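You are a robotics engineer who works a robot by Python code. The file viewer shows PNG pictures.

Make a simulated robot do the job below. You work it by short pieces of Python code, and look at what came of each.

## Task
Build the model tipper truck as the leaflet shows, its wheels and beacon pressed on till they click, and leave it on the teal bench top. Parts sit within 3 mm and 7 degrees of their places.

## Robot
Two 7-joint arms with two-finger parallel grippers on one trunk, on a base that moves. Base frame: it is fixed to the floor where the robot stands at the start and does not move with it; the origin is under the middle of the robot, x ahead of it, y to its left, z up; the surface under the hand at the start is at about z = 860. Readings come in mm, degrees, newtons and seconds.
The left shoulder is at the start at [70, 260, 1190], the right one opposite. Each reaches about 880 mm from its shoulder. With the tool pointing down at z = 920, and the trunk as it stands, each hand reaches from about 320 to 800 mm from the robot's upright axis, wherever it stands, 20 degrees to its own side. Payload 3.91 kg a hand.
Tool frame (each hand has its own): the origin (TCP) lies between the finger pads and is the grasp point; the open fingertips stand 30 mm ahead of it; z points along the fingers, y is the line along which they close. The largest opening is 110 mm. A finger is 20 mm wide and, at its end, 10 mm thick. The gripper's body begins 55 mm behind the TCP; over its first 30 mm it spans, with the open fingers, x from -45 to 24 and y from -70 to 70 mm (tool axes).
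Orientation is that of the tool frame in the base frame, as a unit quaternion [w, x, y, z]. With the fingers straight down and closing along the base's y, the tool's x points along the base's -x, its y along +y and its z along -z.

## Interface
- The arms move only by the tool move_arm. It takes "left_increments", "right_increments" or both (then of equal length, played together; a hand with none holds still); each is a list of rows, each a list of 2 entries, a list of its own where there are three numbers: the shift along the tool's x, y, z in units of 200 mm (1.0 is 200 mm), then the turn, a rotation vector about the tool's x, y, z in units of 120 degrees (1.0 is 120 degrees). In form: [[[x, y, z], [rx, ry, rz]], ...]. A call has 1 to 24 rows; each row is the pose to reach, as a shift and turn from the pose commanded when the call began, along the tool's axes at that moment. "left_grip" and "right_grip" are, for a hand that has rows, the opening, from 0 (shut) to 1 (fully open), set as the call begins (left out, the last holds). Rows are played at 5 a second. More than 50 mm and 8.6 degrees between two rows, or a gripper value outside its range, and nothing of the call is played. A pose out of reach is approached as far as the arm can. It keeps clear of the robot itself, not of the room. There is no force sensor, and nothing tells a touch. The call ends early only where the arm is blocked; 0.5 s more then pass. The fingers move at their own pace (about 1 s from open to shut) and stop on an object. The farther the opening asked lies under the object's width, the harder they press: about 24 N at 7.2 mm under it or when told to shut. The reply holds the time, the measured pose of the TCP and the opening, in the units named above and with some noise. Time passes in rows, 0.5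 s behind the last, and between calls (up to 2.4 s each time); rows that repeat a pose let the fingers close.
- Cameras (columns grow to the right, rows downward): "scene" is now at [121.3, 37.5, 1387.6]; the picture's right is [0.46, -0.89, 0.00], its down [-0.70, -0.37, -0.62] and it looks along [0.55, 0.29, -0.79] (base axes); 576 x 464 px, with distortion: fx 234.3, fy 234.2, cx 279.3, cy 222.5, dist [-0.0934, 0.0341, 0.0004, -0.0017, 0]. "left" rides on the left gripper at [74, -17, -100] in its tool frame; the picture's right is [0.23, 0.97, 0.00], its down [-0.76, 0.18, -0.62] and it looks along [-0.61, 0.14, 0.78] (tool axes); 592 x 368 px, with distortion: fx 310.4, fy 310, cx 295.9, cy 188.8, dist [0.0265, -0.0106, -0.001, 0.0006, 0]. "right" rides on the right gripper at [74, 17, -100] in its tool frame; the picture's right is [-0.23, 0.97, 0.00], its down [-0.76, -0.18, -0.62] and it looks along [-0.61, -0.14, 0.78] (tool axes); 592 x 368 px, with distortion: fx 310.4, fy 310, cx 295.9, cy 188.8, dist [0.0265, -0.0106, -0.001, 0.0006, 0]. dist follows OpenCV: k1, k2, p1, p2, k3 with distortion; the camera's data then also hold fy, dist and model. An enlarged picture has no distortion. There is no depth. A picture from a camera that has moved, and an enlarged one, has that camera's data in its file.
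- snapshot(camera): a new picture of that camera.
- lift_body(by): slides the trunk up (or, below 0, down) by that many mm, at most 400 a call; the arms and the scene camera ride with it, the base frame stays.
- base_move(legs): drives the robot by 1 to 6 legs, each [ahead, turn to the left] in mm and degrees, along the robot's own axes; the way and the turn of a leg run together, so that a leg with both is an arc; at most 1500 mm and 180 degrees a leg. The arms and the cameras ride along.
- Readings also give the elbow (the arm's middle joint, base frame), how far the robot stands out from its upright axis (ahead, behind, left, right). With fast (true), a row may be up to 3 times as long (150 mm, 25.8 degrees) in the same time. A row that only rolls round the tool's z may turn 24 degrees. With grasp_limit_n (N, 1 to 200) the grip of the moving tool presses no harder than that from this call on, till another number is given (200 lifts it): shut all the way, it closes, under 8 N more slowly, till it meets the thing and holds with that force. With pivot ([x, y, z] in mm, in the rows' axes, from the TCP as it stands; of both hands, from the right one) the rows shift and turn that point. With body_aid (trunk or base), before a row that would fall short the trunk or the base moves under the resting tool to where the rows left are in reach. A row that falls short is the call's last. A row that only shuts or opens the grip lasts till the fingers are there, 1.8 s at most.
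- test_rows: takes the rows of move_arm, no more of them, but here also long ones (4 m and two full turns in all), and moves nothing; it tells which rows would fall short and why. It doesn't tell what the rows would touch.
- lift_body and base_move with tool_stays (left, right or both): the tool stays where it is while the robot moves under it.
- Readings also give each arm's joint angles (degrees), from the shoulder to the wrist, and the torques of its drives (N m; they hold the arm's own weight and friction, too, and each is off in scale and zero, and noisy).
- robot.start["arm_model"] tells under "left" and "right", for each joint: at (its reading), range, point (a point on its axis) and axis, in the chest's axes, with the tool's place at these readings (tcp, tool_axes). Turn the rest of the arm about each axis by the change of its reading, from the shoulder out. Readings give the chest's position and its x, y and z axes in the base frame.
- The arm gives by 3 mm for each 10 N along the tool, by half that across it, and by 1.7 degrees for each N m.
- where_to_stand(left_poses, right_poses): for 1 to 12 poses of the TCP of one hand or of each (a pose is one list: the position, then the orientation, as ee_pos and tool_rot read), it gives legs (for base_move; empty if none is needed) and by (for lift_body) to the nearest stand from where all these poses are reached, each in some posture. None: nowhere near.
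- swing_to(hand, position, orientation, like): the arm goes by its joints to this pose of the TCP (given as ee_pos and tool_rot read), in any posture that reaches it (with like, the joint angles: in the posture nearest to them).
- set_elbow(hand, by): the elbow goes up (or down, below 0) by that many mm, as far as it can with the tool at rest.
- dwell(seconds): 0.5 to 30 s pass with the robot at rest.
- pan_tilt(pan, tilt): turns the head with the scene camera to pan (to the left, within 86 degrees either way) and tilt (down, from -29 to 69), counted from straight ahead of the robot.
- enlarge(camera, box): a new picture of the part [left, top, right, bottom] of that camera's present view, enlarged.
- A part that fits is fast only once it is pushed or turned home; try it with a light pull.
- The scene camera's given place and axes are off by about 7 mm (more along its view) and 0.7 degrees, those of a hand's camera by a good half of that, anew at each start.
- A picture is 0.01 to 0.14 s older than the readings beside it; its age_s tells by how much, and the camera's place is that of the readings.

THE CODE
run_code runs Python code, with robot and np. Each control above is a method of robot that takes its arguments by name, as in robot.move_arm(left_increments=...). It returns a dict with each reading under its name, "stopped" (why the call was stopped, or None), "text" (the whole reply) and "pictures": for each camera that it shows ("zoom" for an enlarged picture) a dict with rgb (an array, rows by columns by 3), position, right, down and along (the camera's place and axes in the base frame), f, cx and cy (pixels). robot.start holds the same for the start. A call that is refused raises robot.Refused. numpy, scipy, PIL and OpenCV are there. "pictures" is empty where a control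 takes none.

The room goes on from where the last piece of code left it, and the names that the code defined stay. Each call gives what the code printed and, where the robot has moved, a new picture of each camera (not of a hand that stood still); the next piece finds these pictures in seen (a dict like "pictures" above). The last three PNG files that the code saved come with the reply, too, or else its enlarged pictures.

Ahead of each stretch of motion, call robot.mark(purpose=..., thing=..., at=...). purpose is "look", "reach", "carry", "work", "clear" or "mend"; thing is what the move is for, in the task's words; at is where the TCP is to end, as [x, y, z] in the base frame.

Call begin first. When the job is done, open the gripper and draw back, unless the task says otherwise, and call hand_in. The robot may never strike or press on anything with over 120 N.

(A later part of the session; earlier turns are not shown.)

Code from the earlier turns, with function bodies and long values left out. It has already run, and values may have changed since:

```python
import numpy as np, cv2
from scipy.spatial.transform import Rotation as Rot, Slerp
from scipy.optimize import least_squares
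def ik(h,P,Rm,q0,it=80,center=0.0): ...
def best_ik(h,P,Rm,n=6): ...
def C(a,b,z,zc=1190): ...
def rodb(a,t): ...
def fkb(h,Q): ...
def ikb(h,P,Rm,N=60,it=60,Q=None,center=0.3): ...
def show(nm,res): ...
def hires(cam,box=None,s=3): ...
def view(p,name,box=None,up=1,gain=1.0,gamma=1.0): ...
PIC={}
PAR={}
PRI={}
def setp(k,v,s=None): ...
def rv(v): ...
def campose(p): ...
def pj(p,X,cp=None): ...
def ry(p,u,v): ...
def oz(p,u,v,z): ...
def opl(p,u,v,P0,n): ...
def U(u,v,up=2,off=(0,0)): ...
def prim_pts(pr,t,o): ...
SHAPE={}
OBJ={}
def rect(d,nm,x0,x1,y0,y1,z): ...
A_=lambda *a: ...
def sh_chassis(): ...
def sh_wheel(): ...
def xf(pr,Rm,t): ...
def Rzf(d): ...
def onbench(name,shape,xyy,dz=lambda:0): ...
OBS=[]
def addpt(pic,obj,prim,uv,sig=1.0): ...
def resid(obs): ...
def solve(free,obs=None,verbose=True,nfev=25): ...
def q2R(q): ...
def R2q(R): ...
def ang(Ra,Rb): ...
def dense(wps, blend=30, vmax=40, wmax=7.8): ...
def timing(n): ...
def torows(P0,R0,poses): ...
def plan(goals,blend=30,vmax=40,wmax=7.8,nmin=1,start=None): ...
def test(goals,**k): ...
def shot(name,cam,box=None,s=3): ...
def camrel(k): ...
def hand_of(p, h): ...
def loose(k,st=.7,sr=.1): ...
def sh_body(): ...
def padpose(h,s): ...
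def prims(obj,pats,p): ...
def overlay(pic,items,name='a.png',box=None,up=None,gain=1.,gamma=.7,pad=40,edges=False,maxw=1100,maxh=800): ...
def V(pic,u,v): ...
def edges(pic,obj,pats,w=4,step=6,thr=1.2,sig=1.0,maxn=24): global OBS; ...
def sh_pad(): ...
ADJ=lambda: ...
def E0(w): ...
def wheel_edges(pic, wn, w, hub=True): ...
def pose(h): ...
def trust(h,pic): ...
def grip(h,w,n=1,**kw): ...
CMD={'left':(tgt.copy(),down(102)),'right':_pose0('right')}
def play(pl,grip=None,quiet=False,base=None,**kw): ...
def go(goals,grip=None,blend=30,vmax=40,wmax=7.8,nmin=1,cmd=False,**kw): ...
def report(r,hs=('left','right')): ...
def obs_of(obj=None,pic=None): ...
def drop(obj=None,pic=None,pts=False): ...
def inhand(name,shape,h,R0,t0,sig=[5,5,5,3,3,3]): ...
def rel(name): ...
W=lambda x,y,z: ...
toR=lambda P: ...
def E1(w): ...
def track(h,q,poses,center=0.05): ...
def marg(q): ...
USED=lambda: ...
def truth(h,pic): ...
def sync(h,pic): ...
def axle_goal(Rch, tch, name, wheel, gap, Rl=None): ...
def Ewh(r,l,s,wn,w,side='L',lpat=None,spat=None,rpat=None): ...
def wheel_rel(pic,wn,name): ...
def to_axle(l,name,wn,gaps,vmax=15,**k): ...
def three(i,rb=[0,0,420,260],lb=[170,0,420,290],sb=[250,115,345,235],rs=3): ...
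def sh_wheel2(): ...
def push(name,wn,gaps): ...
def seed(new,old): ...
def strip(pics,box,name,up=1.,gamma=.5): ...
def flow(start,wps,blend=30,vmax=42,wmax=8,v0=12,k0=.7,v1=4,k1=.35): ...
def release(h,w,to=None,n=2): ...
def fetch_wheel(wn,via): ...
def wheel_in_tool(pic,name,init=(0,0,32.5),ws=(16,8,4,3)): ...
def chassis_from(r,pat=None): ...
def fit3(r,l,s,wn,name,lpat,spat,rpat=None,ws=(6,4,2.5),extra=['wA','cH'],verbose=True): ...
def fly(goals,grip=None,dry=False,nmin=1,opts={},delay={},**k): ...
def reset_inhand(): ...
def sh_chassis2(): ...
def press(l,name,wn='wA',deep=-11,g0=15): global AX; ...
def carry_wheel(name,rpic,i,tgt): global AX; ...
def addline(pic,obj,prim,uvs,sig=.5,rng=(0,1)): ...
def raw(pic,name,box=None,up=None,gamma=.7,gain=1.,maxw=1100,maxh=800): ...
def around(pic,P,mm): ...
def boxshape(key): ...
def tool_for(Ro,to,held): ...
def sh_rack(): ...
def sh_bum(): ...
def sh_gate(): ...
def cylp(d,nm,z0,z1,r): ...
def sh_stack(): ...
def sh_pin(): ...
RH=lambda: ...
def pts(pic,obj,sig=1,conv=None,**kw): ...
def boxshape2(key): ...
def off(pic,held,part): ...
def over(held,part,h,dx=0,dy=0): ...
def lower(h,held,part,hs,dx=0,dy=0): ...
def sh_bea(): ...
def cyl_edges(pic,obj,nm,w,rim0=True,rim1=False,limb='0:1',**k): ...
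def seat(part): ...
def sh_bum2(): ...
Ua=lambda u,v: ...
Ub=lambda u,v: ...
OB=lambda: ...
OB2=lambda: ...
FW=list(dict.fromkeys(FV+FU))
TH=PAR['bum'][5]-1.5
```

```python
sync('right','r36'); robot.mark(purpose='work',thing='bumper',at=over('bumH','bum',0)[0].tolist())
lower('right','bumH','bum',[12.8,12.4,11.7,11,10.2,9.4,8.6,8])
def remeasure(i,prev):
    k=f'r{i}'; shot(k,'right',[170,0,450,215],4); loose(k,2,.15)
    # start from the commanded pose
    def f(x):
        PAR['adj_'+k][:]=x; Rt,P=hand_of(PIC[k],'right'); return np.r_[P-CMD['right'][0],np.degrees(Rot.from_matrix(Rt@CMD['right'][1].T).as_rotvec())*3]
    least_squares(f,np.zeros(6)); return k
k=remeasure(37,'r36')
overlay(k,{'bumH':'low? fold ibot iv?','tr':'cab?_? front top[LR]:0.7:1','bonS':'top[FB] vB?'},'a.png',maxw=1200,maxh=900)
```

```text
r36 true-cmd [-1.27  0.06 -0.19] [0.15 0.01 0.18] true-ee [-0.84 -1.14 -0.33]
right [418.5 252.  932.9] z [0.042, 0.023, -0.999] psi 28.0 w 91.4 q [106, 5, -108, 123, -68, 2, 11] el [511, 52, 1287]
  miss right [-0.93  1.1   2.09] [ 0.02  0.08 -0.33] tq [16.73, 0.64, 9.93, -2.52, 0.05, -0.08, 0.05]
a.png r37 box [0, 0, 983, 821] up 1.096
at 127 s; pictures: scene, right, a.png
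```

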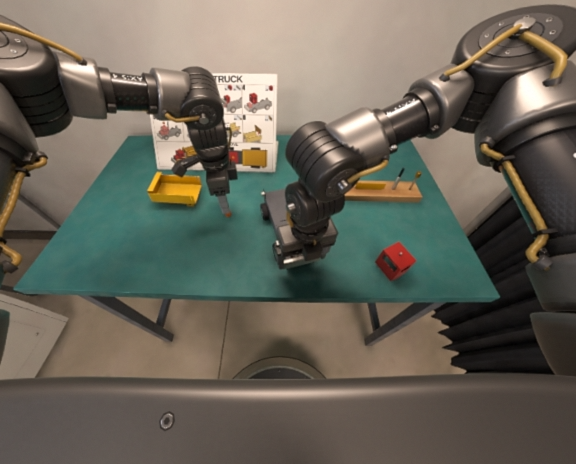

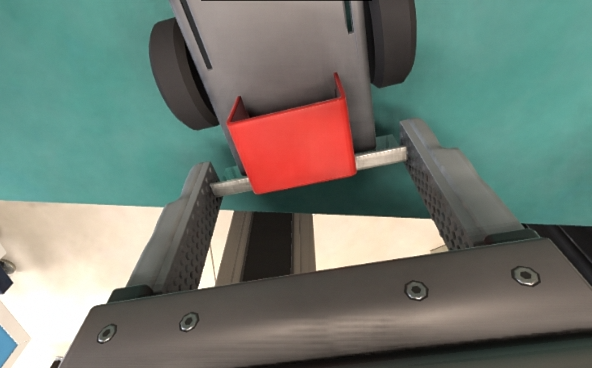

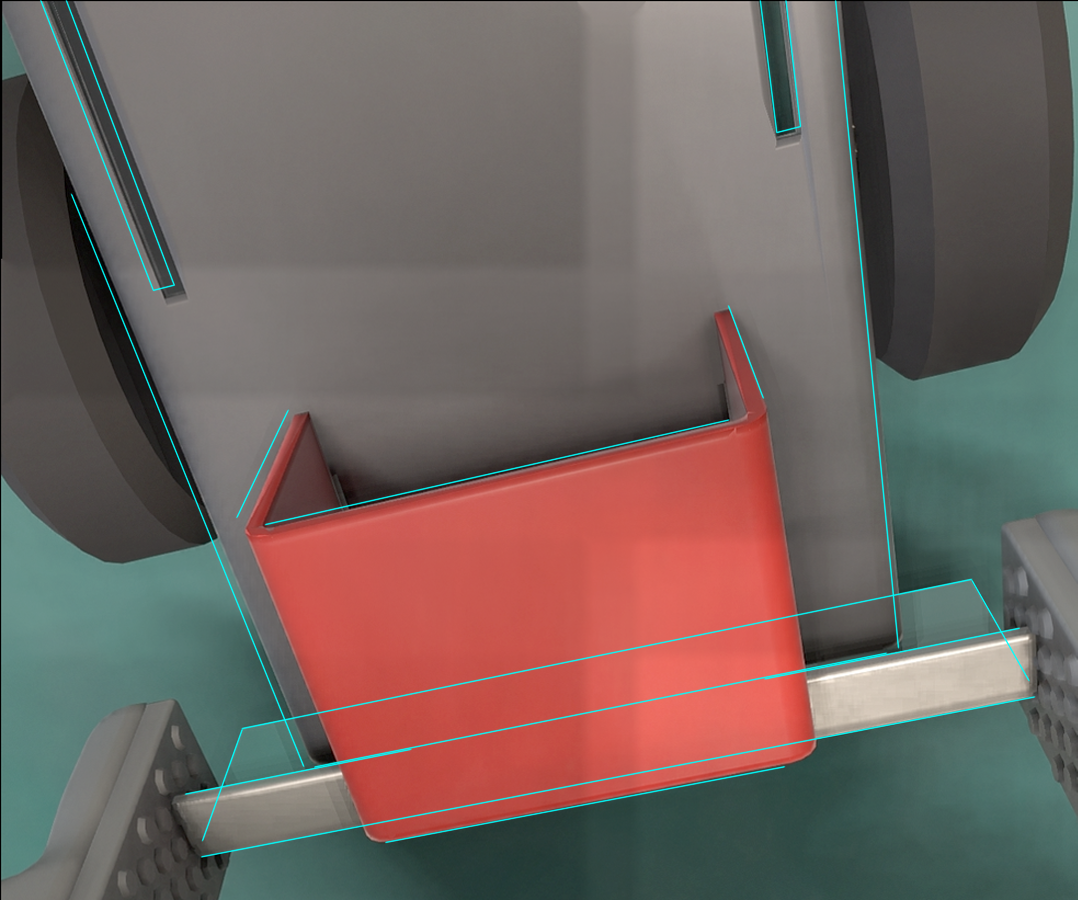

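```python
def fit_front(k,init=None,ws=(5,3,2.5)):
    if init:
        pts(k,'bonS',2,bBR=init[0],bBL=init[1]); pts(k,'tr',2,tFL=init[2]); solve(['adj_'+k],obs_of(pic=k),False); drop(pic=k)
    for w in ws:
        edges(k,'tr','cabR_[rlf] cabL_[rlf] topR:0.88:0.98 topL:0.8:0.98',w); edges(k,'bonS','top[FB] vB? ivB?',w); solve(['adj_'+k],obs_of(pic=k),False)
    return off(k,'bumH','bum')
d=fit_front('r37',[(295,414),(730,311),(901,640)])
overlay(k,{'bumH':'low? fold ibot iv?','tr':'cab?_? front top[LR]:0.7:1','bonS':'top[FB] vB?'},'a.png',maxw=1200,maxh=900,edges=True)
```

```text
bum off seat: fwd -0.87 left -0.48 up 9.37 | roll -0.28 pitch 0.18 yaw -0.43
a.png r37 box [0, 0, 983, 821] up 1.096
at 127 s; pictures: a.png
```

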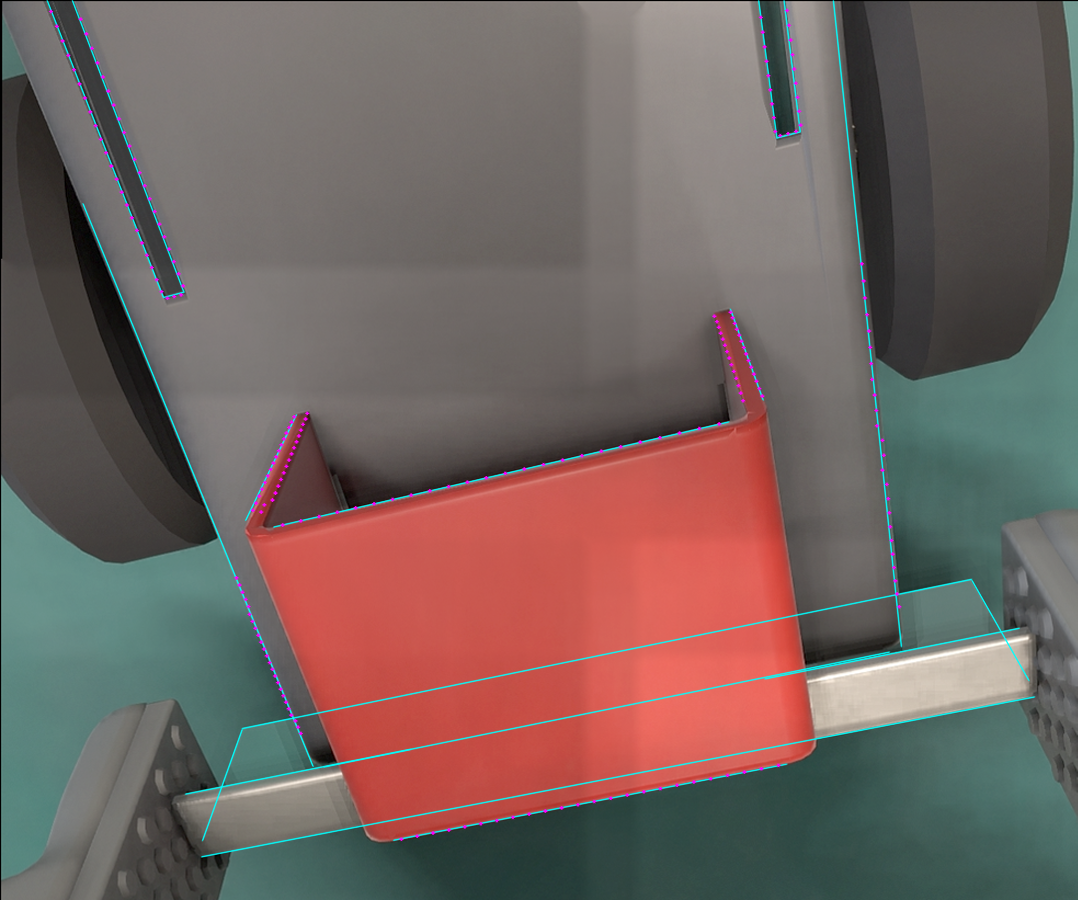

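```python
def nudge(h,steps,yaw=0):
    # steps: offsets (fwd,left,up) in the truck's axes from the commanded pose
    P,Rm=CMD[h]; Rt=OBJ['tr'][1]()[0]
    return play({h:[(P+Rt@np.array(s,float),Rzf(yaw*min(1,(i+1)/2))@Rm) for i,s in enumerate(steps)]},base={h:CMD[h]})
nudge('right',[(.3,.15,.5),(.6,.3,.6),(.9,.35,.5),(.9,.35,0),(.9,.35,-.8),(.9,.35,-1.5)],yaw=.35)
k=remeasure(38,'r37'); d=fit_front(k,ws=(12,8,5,3,2.5))
overlay(k,{'bumH':'low? fold ibot iv?','tr':'cab?_? front top[LR]:0.7:1','bonS':'top[FB] vB?'},'a.png',maxw=1200,maxh=800,edges=True)
```

```text
right [417.8 251.  932.2] z [0.039, 0.024, -0.999] psi 28.7 w 91.4 q [106, 5, -108, 123, -68, 2, 11] el [514, 52, 1285]
  miss right [-1.    0.83  2.89] [0.09 0.21 0.02] tq [16.29, 0.49, 9.12, -3.11, -0.35, -0.38, 0.18]
bum off seat: fwd -0.64 left -0.43 up 7.86 | roll -0.84 pitch 0.09 yaw -0.15
a.png r38 box [0, 0, 983, 821] up 0.974
at 128 s; pictures: scene, a.png
```

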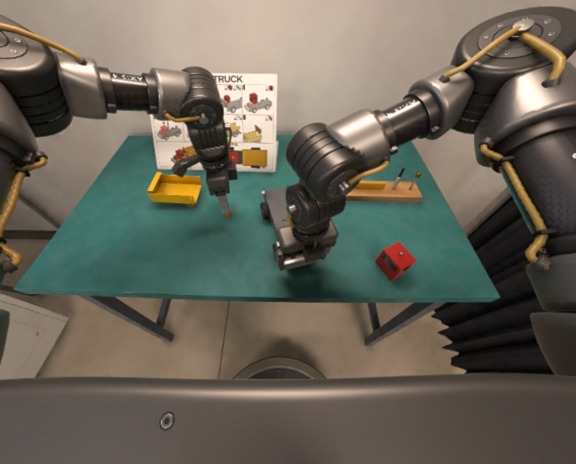

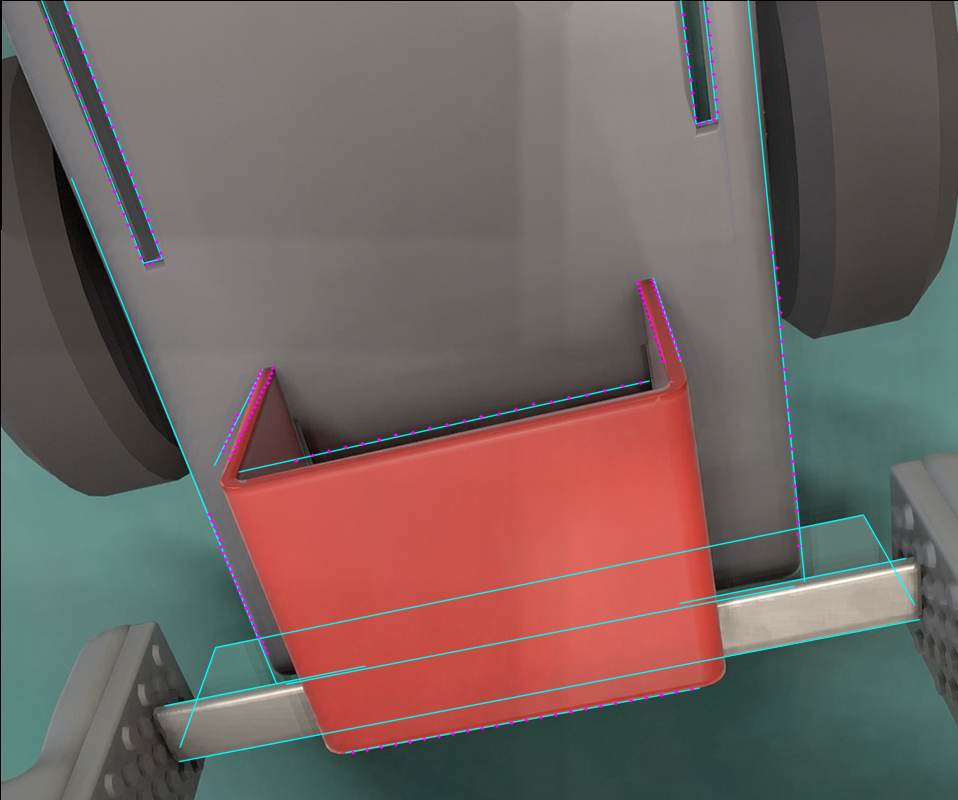

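```python
robot.mark(purpose='mend',thing='bumper',at=over('bumH','bum',12.5)[0].tolist())
nudge('right',[(0,0,1),(0,0,2.2),(0,0,3.5),(0,0,4.8),(0,0,5.8)])
k=remeasure(39,'r38'); shot('s39','scene',[250,185,345,285],6); loose('s39',1.1,.12); PIC['s39']['with_right']='r39'
overlay(k,{'bumH':'low? fold ibot iv?','tr':'cab?_? front top[LR]:0.7:1','bonS':'top[FB] vB?'},'a.png',maxw=1200,maxh=800)
overlay('s39',{'bumH':'rear? fold bot v?','tr':'rear lug[ct]i? vF? topR'},'b.png',maxh=800)
```

```text
right [419.8 251.7 935.8] z [0.04, 0.021, -0.999] psi 28.5 w 91.4 q [107, 5, -108, 123, -68, 3, 11] el [509, 54, 1286]
  miss right [1.   1.53 0.69] [-0.13  0.16 -0.21] tq [18.9, 1.34, 11.07, -2.7, -0.19, -0.04, 0.09]
a.png r39 box [0, 0, 983, 821] up 0.974
b.png s39 box [48, 0, 476, 556] up 1.439
at 129 s; pictures: scene, right, a.png, b.png
```

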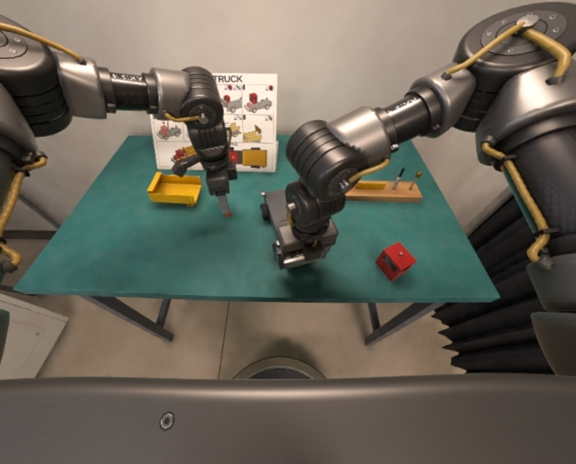

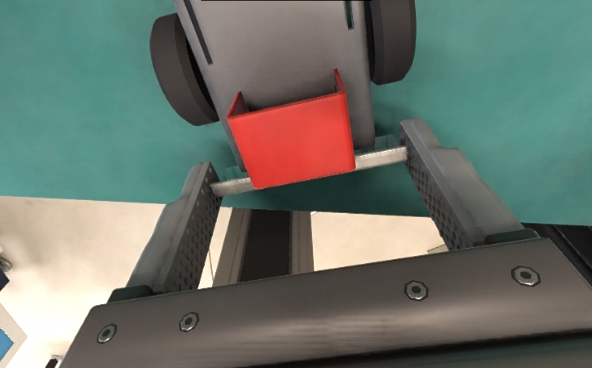

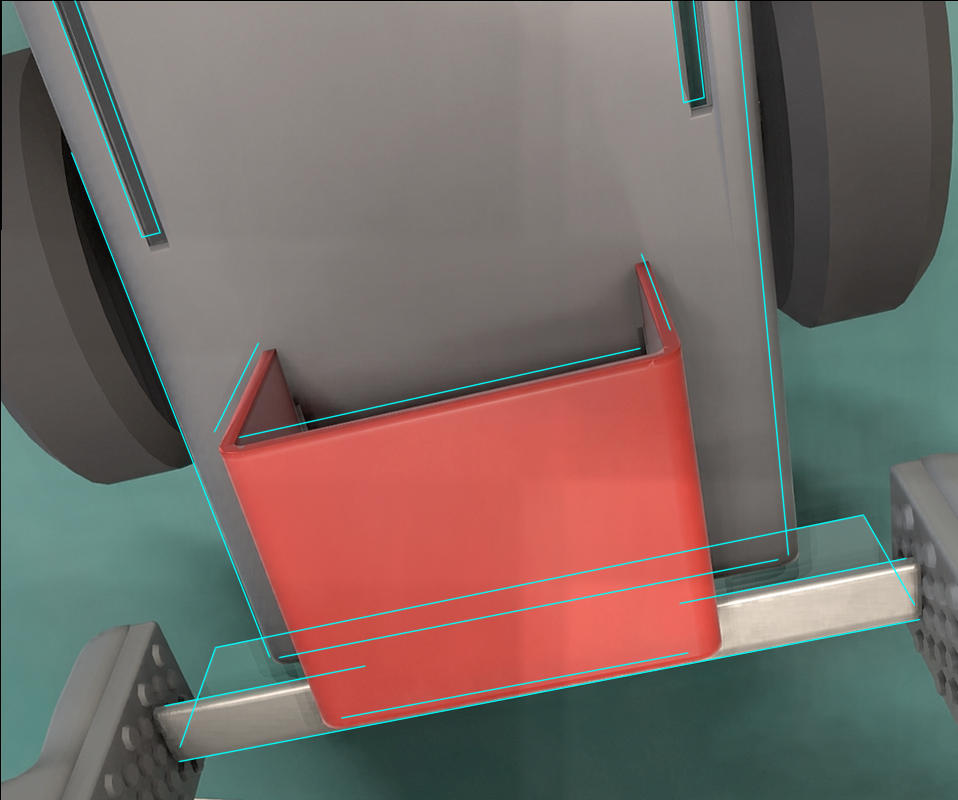

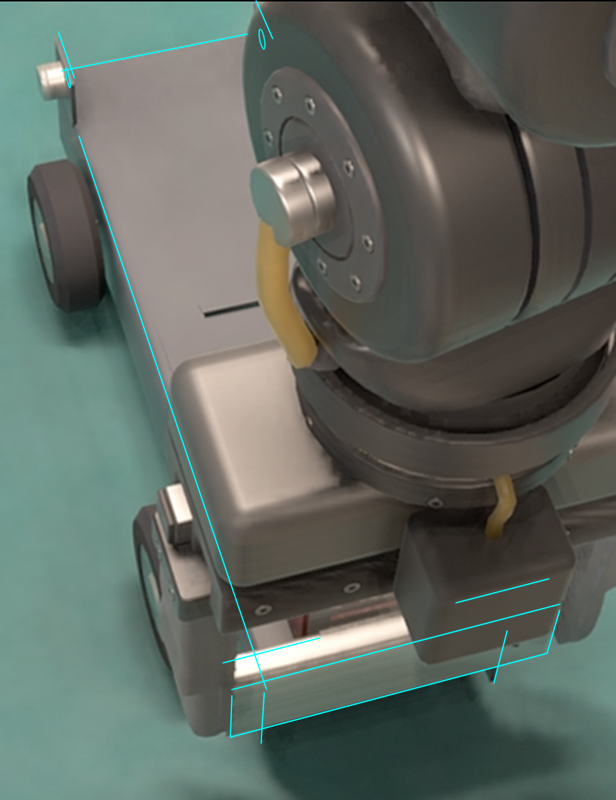

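```python
PIC['r39']['_v']=([0,0],.974)
d=fit_front('r39',[(V('r39',264,351)),(V('r39',647,262)),(V('r39',798,556))] and [(264,351),(647,262),(798,556)])
overlay('r39',{'bumH':'low? fold ibot iv?','tr':'cab?_? front top[LR]:0.7:1','bonS':'top[FB] vB?'},'a.png',maxw=1300,maxh=1000,edges=True)
print(PAR['adj_r39'])
```

```text
bum off seat: fwd 0.32 left -0.36 up 10.63 | roll -0.25 pitch 0.67 yaw 0.15
a.png r39 box [0, 0, 983, 821] up 1.218
[-0.29  2.89  2.78  0.76 -0.31 -0.26]
at 129 s; pictures: a.png
```

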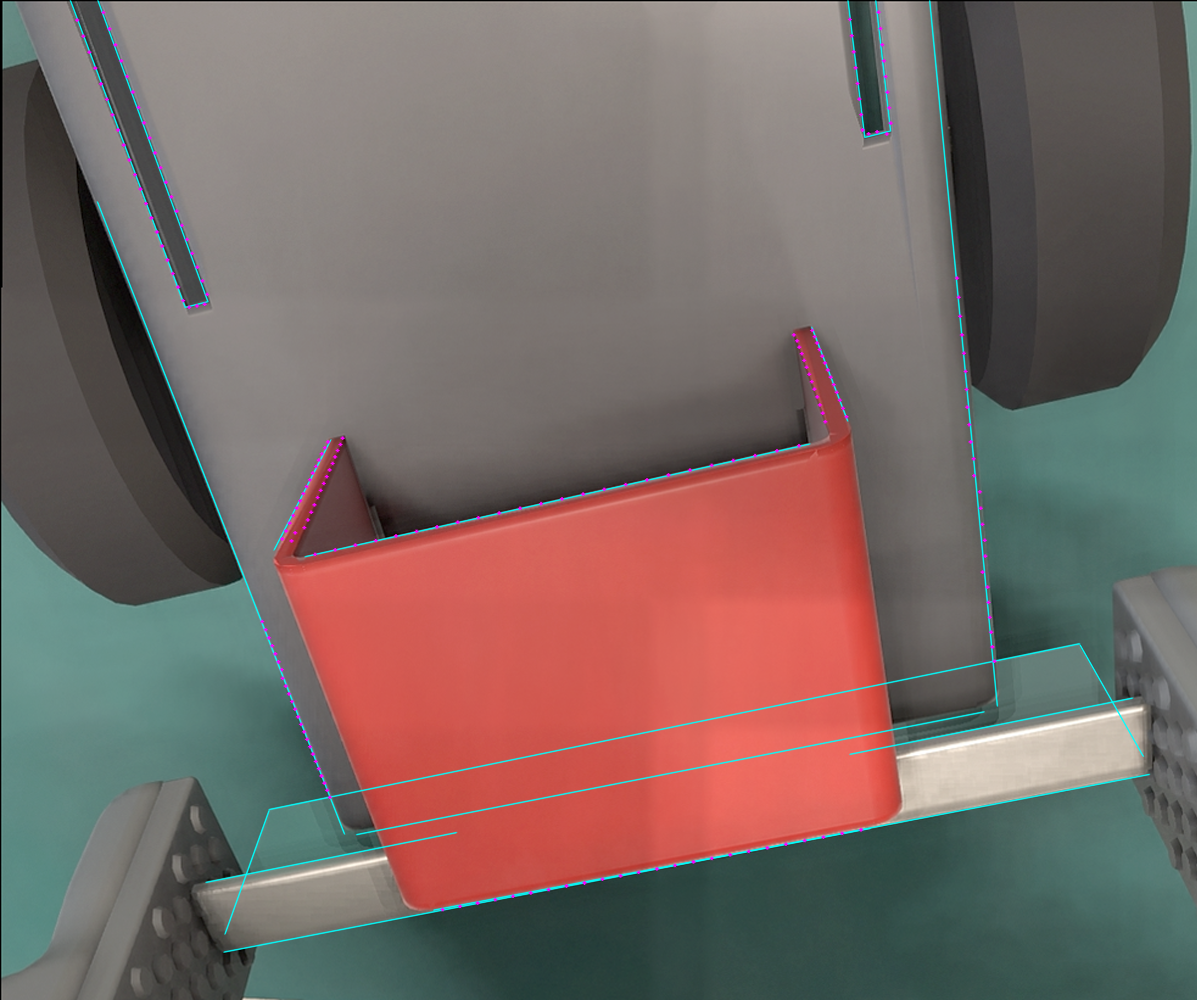

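```python
shot('r39a','right',[340,120,438,181],6)['adj']='adj_r39'; shot('r39b','right',[195,140,293,201],6)['adj']='adj_r39'
raw('r39a','a.png',box=[60,60,400,300],up=3.3,gamma=.6,gain=1.5); raw('r39b','b.png',box=[100,80,440,320],up=3.3,gamma=.6,gain=1.5)
```

```text
a.png r39a box [60, 60, 400, 300] up 3.300
b.png r39b box [100, 80, 440, 320] up 3.300
at 129 s; pictures: a.png, b.png
```

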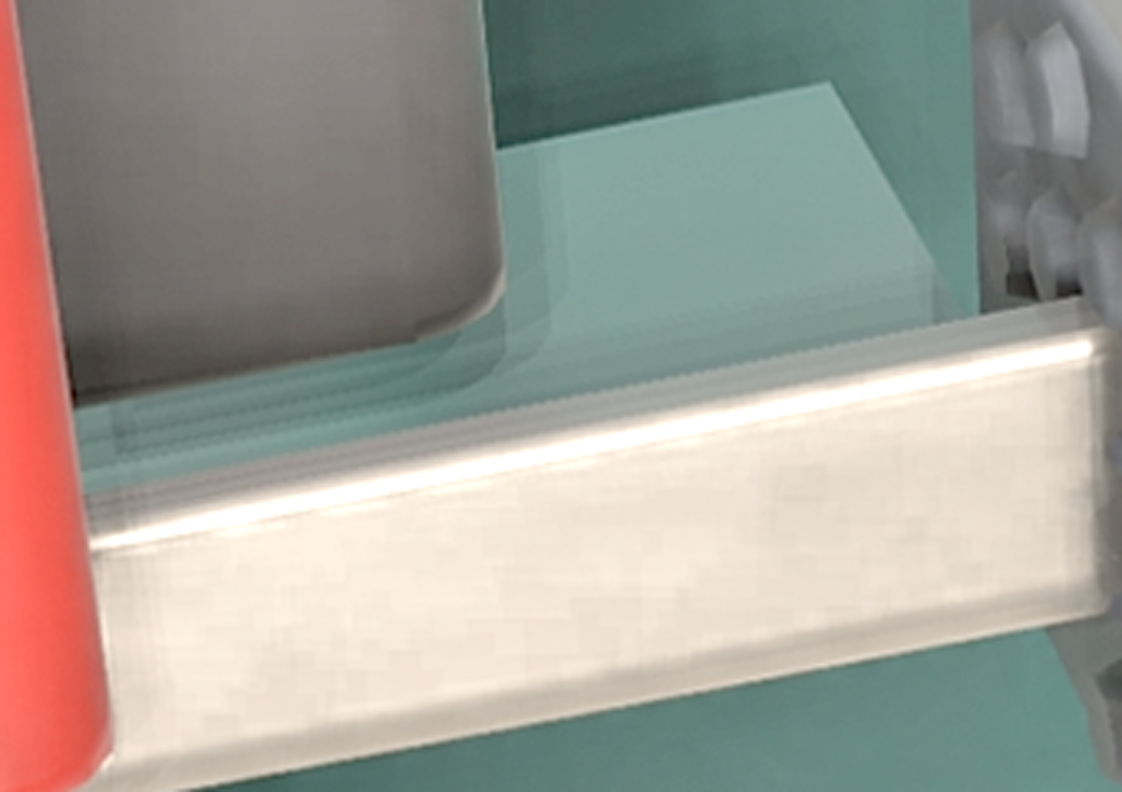

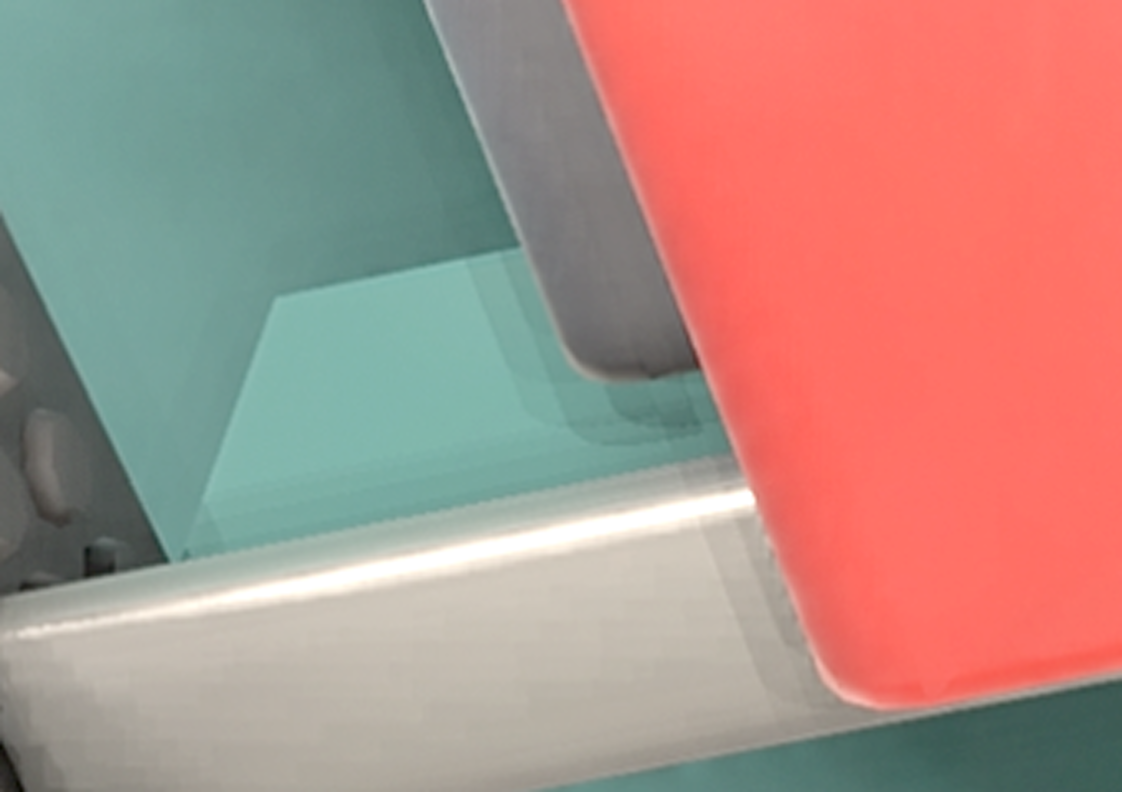

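```python
_shc2=sh_chassis2
def sh_chassis3():
    d=_shc2(); L=PAR['ch_dim'][0]; Wt,r=PAR['ch_bend']
    for s,n in [(1,'L'),(-1,'R')]:
        for sd in (1,-1): d['bend'+n+'+-'[sd<0]]=('l',A_(-L/2,s*(Wt/2-r),-r),A_(L/2,s*(Wt/2-r),-r),r,sd)
    return d
setp('ch_bend',[70,3],[.3,.5]); SHAPE['chassis']=sh_chassis3
def outer(pic,obj):
    p=PIC[pic]; Rt,t=OBJ[obj][1](p); o=campose(p)[0]; out={}
    for n in 'LR':
        ys={sd:abs((Rt.T@(prim_pts(prims(obj,'bend'+n+sd,p)[('bend'+n+sd,(0,1))],np.array([.5]),o)[0]-t))[1]) for sd in '+-'}; out[n]='bend'+n+max(ys,key=ys.get)
    return out
def tight(k): PRI['adj_'+k]=(A_(0,0,0,0,0,0),A_(3,3,3,.04,.04,.15))
def fit_front(k,ws=(6,4,2.5),front='front:0:0.03 front:0.9:0.99'):
    tight(k); drop(pic=k); b=outer(k,'tr')
    for w in ws:
        edges(k,'tr',f"cabR_[rlf] cabL_[rlf] {b['R']}:0.88:0.99 {b['L']}:0.8:0.99",w,step=4); edges(k,'tr',front,w,step=2); solve(['adj_'+k],obs_of(pic=k),False)
    print(k,PAR['adj_'+k]); return off(k,'bumH','bum')
for k in ['r35','r36','r37','r39']:
    d=fit_front(k,front='front:0:0.1 front:0.85:0.99' if k=='r35' else 'front:0:0.03 front:0.9:0.99')
overlay('r39',{'bumH':'low? fold ibot iv?','tr':'cab?_? front '+' '.join(x+':0.7:1' for x in outer('r39','tr').values()),'bonS':'top[FB] vB?'},'a.png',maxw=1300,maxh=1000,edges=True)
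```

```text
r35 [-0.81  2.45  0.32  0.01  0.01 -0.06]
bum off seat: fwd -0.31 left -0.31 up 47.79 | roll 0.20 pitch -3.02 yaw 0.33
r36 [-1.37  1.7   1.3   0.01  0.03  0.01]
bum off seat: fwd 0.71 left -0.75 up 13.68 | roll -0.13 pitch -0.30 yaw 0.11
r37 [-0.7   2.26  1.19 -0.04  0.05 -0.06]
bum off seat: fwd -1.71 left -0.43 up 10.26 | roll -0.16 pitch -0.27 yaw -0.38
r39 [-1.31  1.46  1.54  0.01  0.03 -0.  ]
bum off seat: fwd 0.03 left -0.41 up 11.93 | roll -0.01 pitch -0.17 yaw 0.15
a.png r39 box [0, 0, 983, 821] up 1.218
at 129 s; pictures: a.png
```

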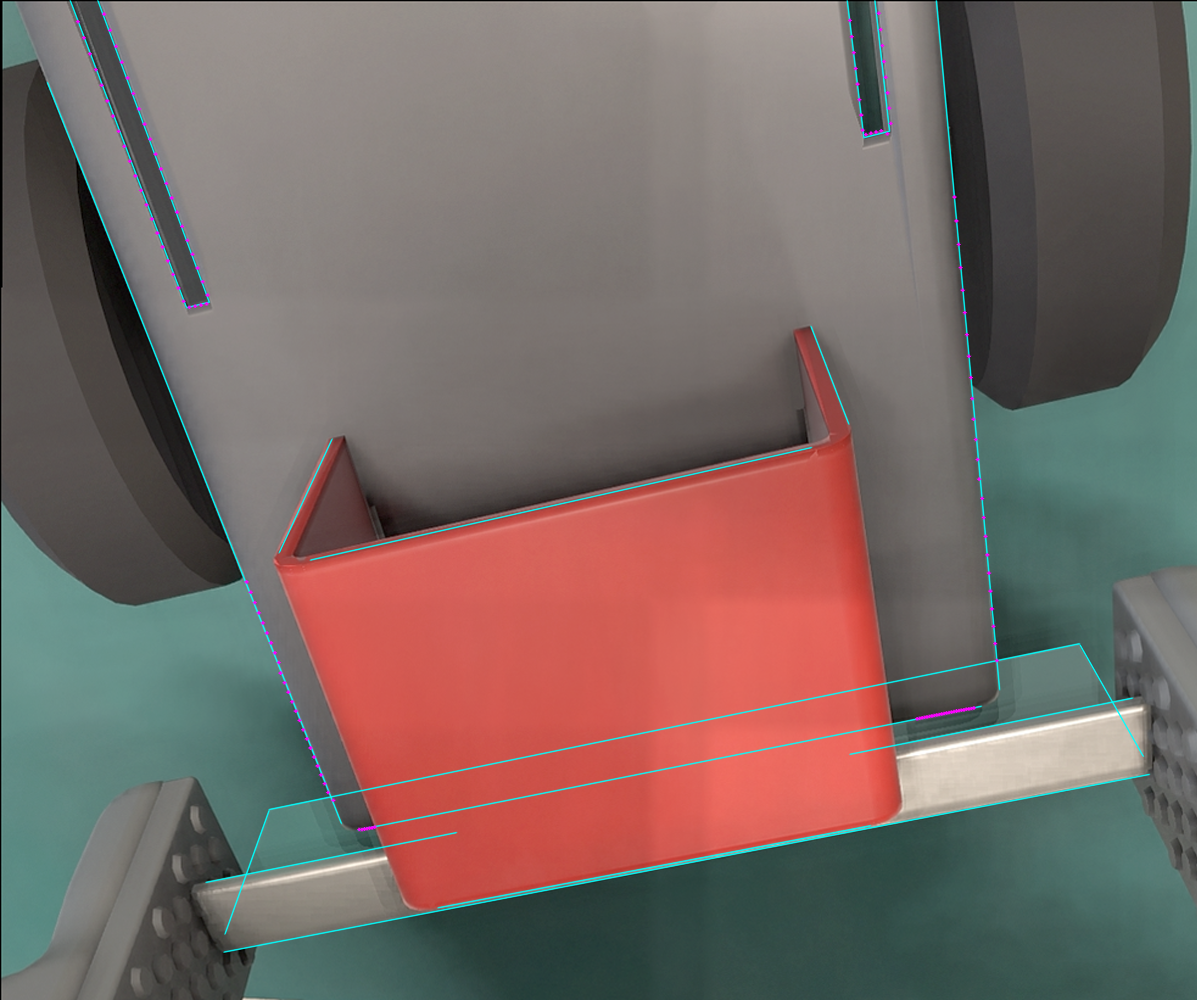

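```python
import inspect
k=remeasure(40,39); d=fit_front(k)
raw(k,'a.png')
overlay(k,{'tr':'*','bumH':'*'},'b.png')
print(PAR['bum'],PAR['ch_bum'],CMD['right'])
```

```text
r40 [-1.31  1.46  1.54  0.    0.03 -0.  ]
bum off seat: fwd 0.03 left -0.41 up 11.93 | roll -0.01 pitch -0.17 yaw 0.15
a.png r40 box [0, 0, 1113, 853] up 0.938
b.png r40 box [0, 0, 1113, 853] up 0.938
[91.58  8.42 26.45 15.   36.03 12.24  9.08] [115.21  36.74] (array([418.8 , 250.17, 935.11]), array([[ 0.88,  0.48,  0.04],
       [ 0.48, -0.88,  0.02],
       [ 0.05,  0.  , -1.  ]]))
at 129 s; pictures: a.png, b.png
```

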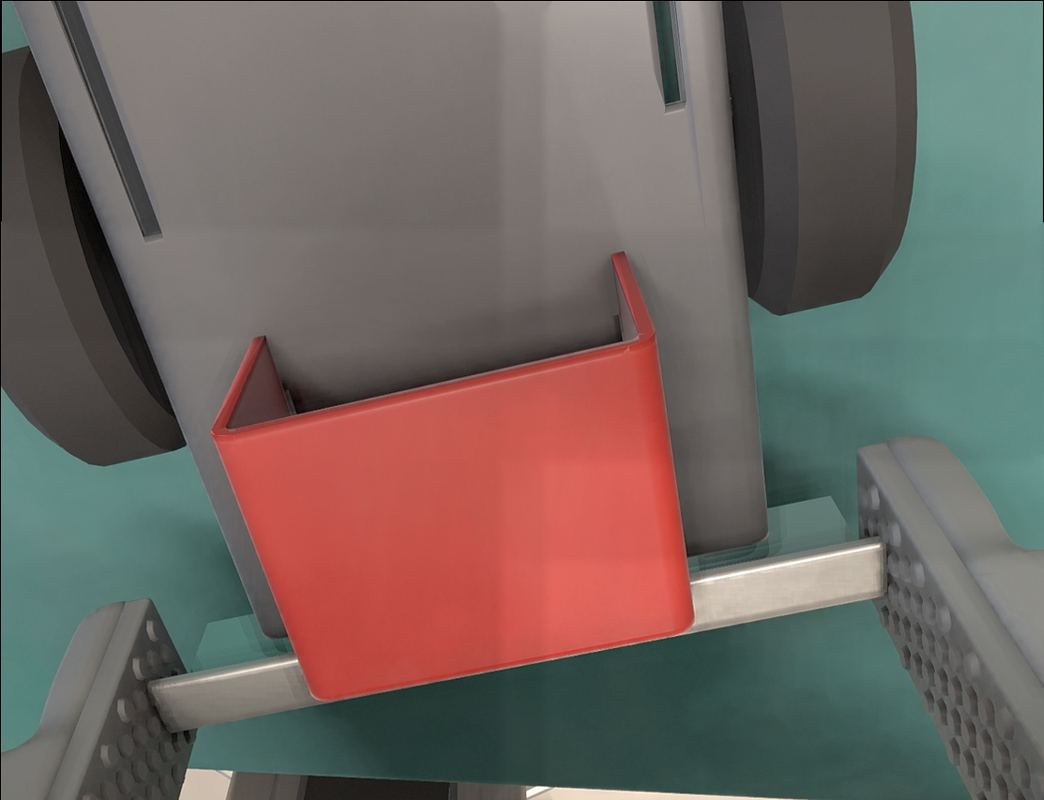

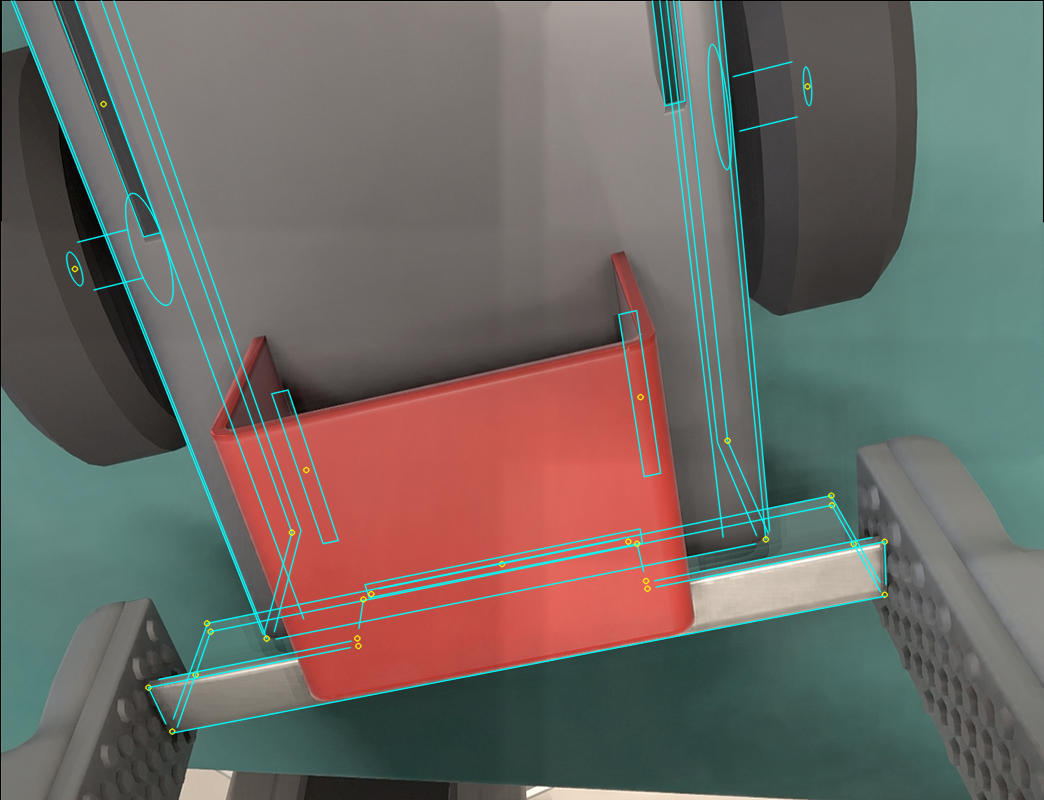

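```python
P=CMD['right'][0]
robot.mark(purpose='carry',thing='bumper',at=[float(P[0]),float(P[1]),float(P[2]-12)])
nudge('right',[(0.1,0.15,-0.6),(0.2,0.3,-1.2),(0.25,0.35,-1.8),(0.25,0.35,-2.4)])
k=remeasure(41,40); d=fit_front(k)
overlay(k,{'tr':'*','bumH':'*'},'b.png')
```

```text
right [419.6 249.8 933.1] z [0.042, 0.023, -0.999] psi 28.5 w 91.4 q [106, 5, -108, 124, -68, 2, 11] el [514, 54, 1288]
  miss right [0.85 0.06 0.39] [ 0.01  0.08 -0.21] tq [18.07, 1.31, 10.88, -2.23, -0.17, -0.25, 0.19]
r41 [-1.87  2.24  0.25  0.01  0.03  0.01]
bum off seat: fwd 0.12 left 0.08 up 10.20 | roll -0.13 pitch -0.27 yaw 0.13
b.png r41 box [0, 0, 1113, 853] up 0.938
at 131 s; pictures: scene, b.png
```

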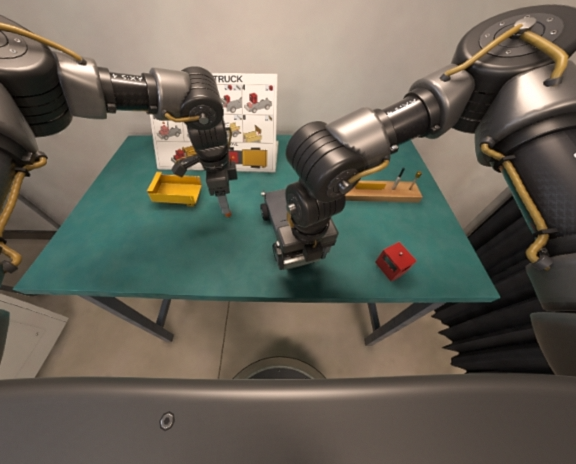

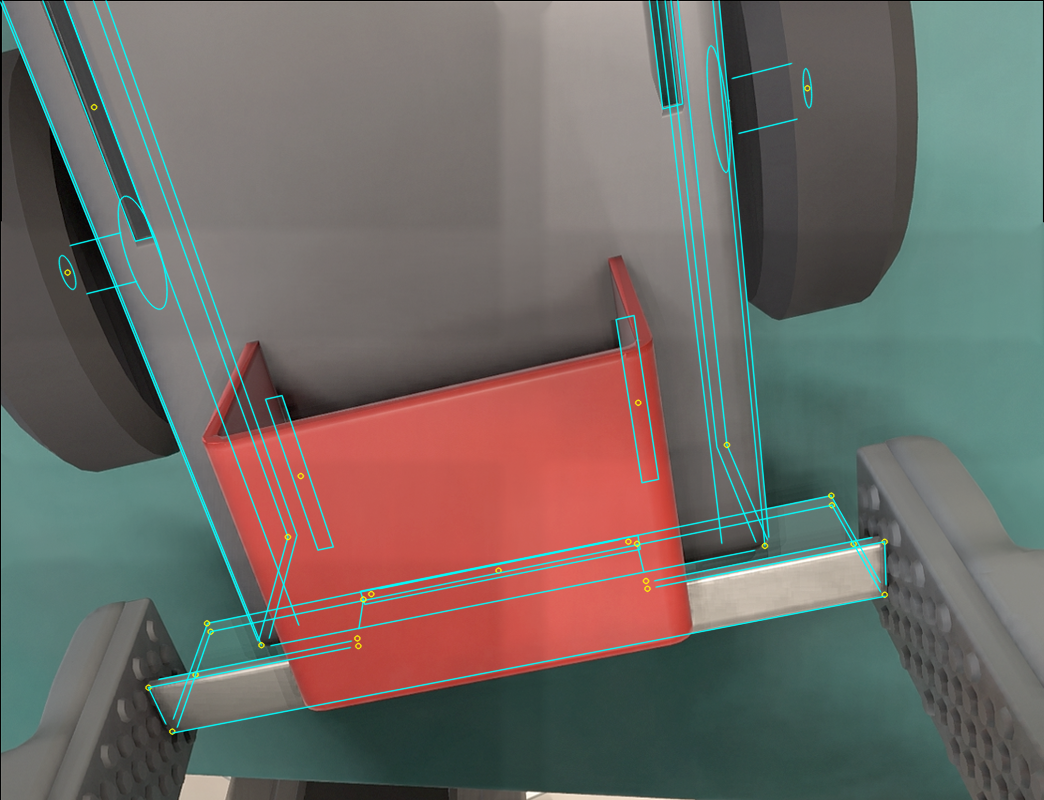

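```python
nudge('right',[(0,0,-0.7),(0,0,-1.5)])
k=remeasure(42,41); d=fit_front(k)
overlay(k,{'tr':'*','bumH':'*'},'b.png')
```

```text
right [420.  250.3 931.5] z [0.04, 0.021, -0.999] psi 28.5 w 91.4 q [106, 5, -108, 123, -68, 2, 11] el [512, 53, 1287]
  miss right [1.25 0.56 0.29] [-0.13  0.16 -0.21] tq [18.21, 0.88, 10.74, -2.52, -0.03, -0.02, 0.1]
r42 [-2.    2.17  1.15  0.    0.04  0.03]
bum off seat: fwd 0.21 left 0.65 up 9.04 | roll -0.07 pitch -0.20 yaw 0.14
b.png r42 box [0, 0, 1113, 853] up 0.938
at 131 s; pictures: scene, b.png
```

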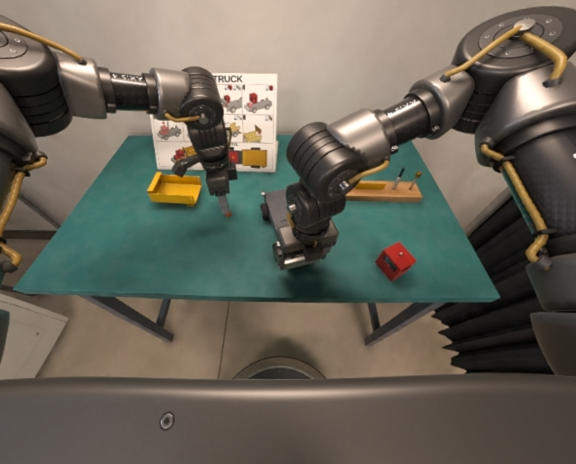

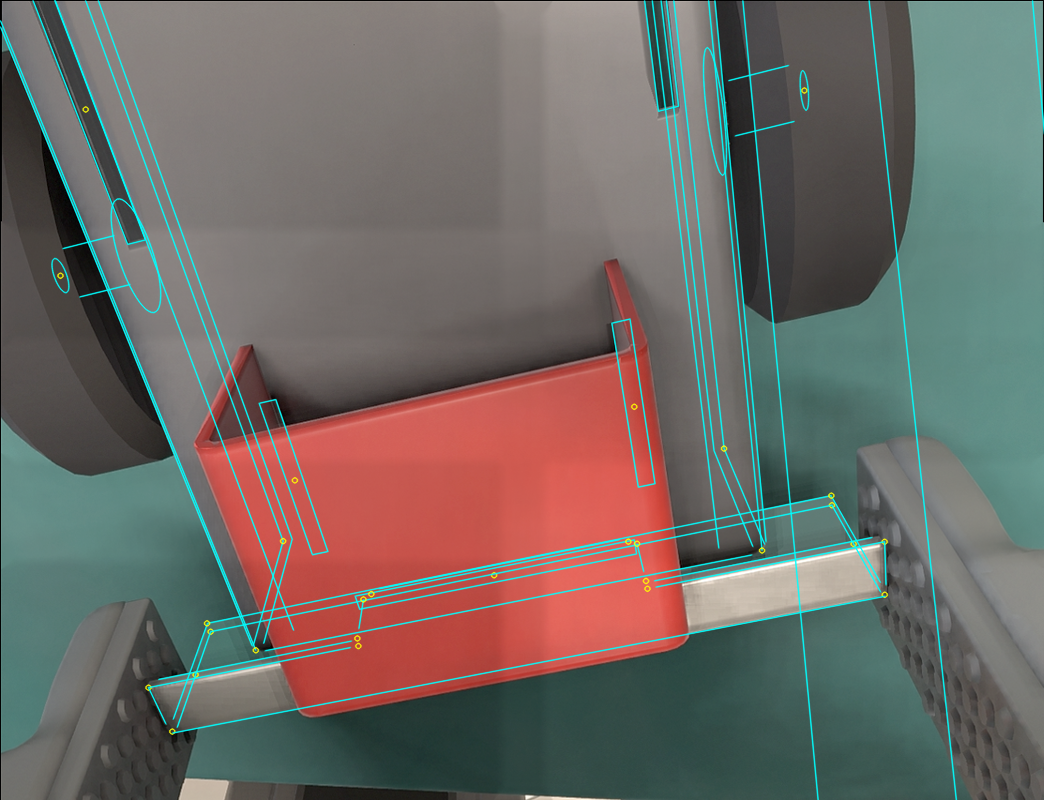

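```python
nudge('right',[(0,-0.3,-0.7),(-0.1,-0.55,-1.6),(-0.1,-0.6,-2.6),(-0.1,-0.6,-3.6)])
k=remeasure(43,42); d=fit_front(k)
overlay(k,{'tr':'*','bumH':'*'},'b.png')
```

```text
right [419.2 251.1 927.7] z [0.04, 0.021, -0.999] psi 28.5 w 91.4 q [106, 5, -108, 123, -68, 2, 11] el [514, 57, 1283]
  miss right [0.65 0.78 0.09] [-0.13  0.16 -0.21] tq [18.17, 0.72, 10.63, -2.5, -0.14, -0.19, 0.22]
r43 [-0.95  1.87  0.74 -0.01  0.06 -0.06]
bum off seat: fwd 0.07 left -0.37 up 5.70 | roll -0.07 pitch -0.22 yaw 0.14
b.png r43 box [0, 0, 1113, 853] up 0.938
at 132 s; pictures: scene, right, b.png
```

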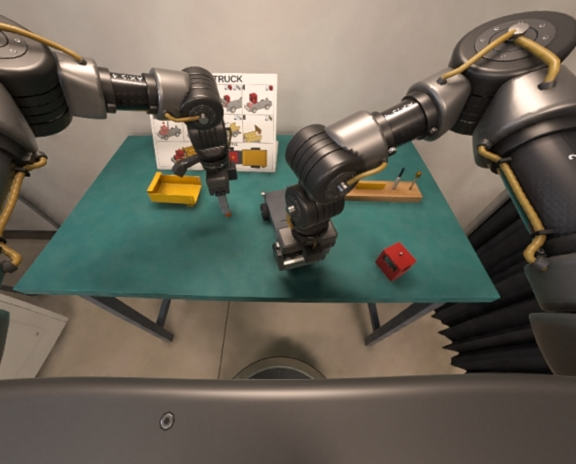

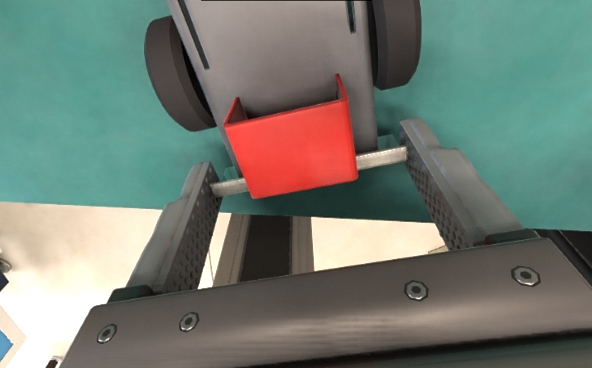

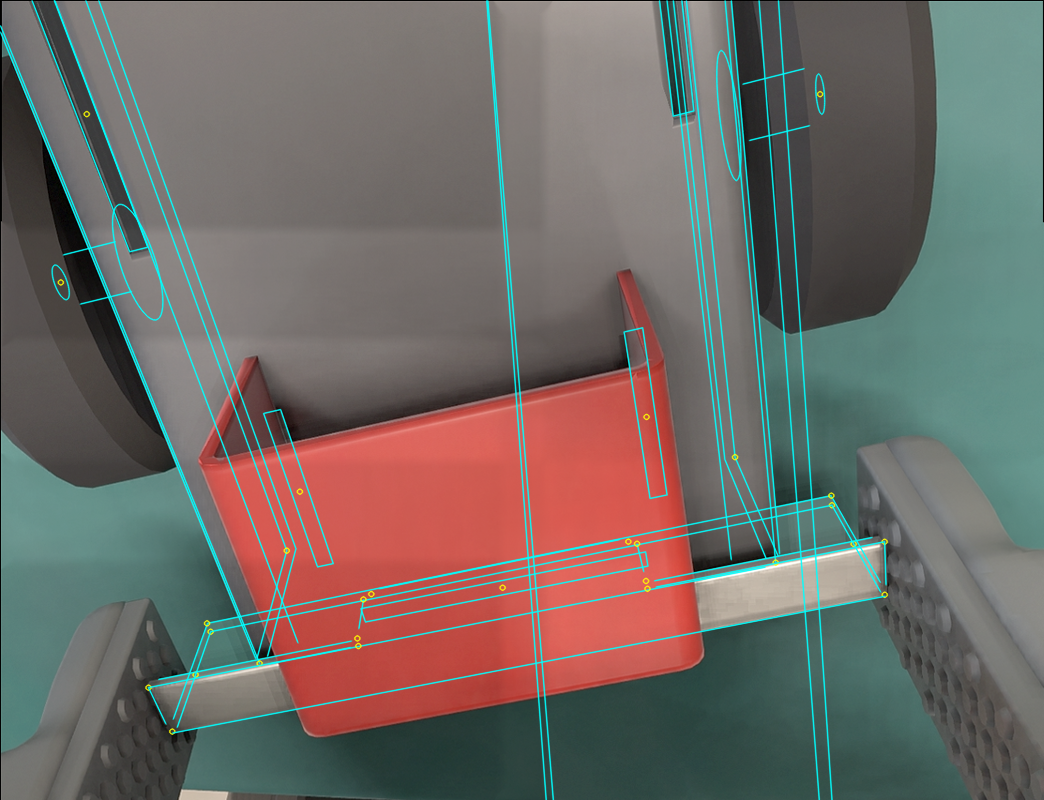

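```python
nudge('right',[(0,0.1,-1.2),(0,0.2,-2.6),(0,0.2,-4),(0,0.2,-5.1),(0,0.2,-5.9)])
k=remeasure(44,43); d=fit_front(k,front='front:0:0.02')
overlay(k,{'tr':'cab*','bumH':'*'},'b.png')
```

```text
right [418.4 250.4 922.9] z [0.042, 0.023, -0.999] psi 28.5 w 91.4 q [105, 5, -108, 123, -68, 1, 11] el [514, 55, 1276]
  miss right [-0.25  0.26  1.19] [ 0.01  0.08 -0.21] tq [17.76, 0.38, 10.2, -2.2, -0.06, 0.07, 0.13]
r44 [-0.65  3.12  1.63 -0.01  0.03 -0.15]
bum off seat: fwd 0.74 left 0.24 up -0.20 | roll -0.15 pitch -0.12 yaw 0.15
b.png r44 box [0, 0, 984, 821] up 0.974
at 134 s; pictures: scene, right, b.png
```

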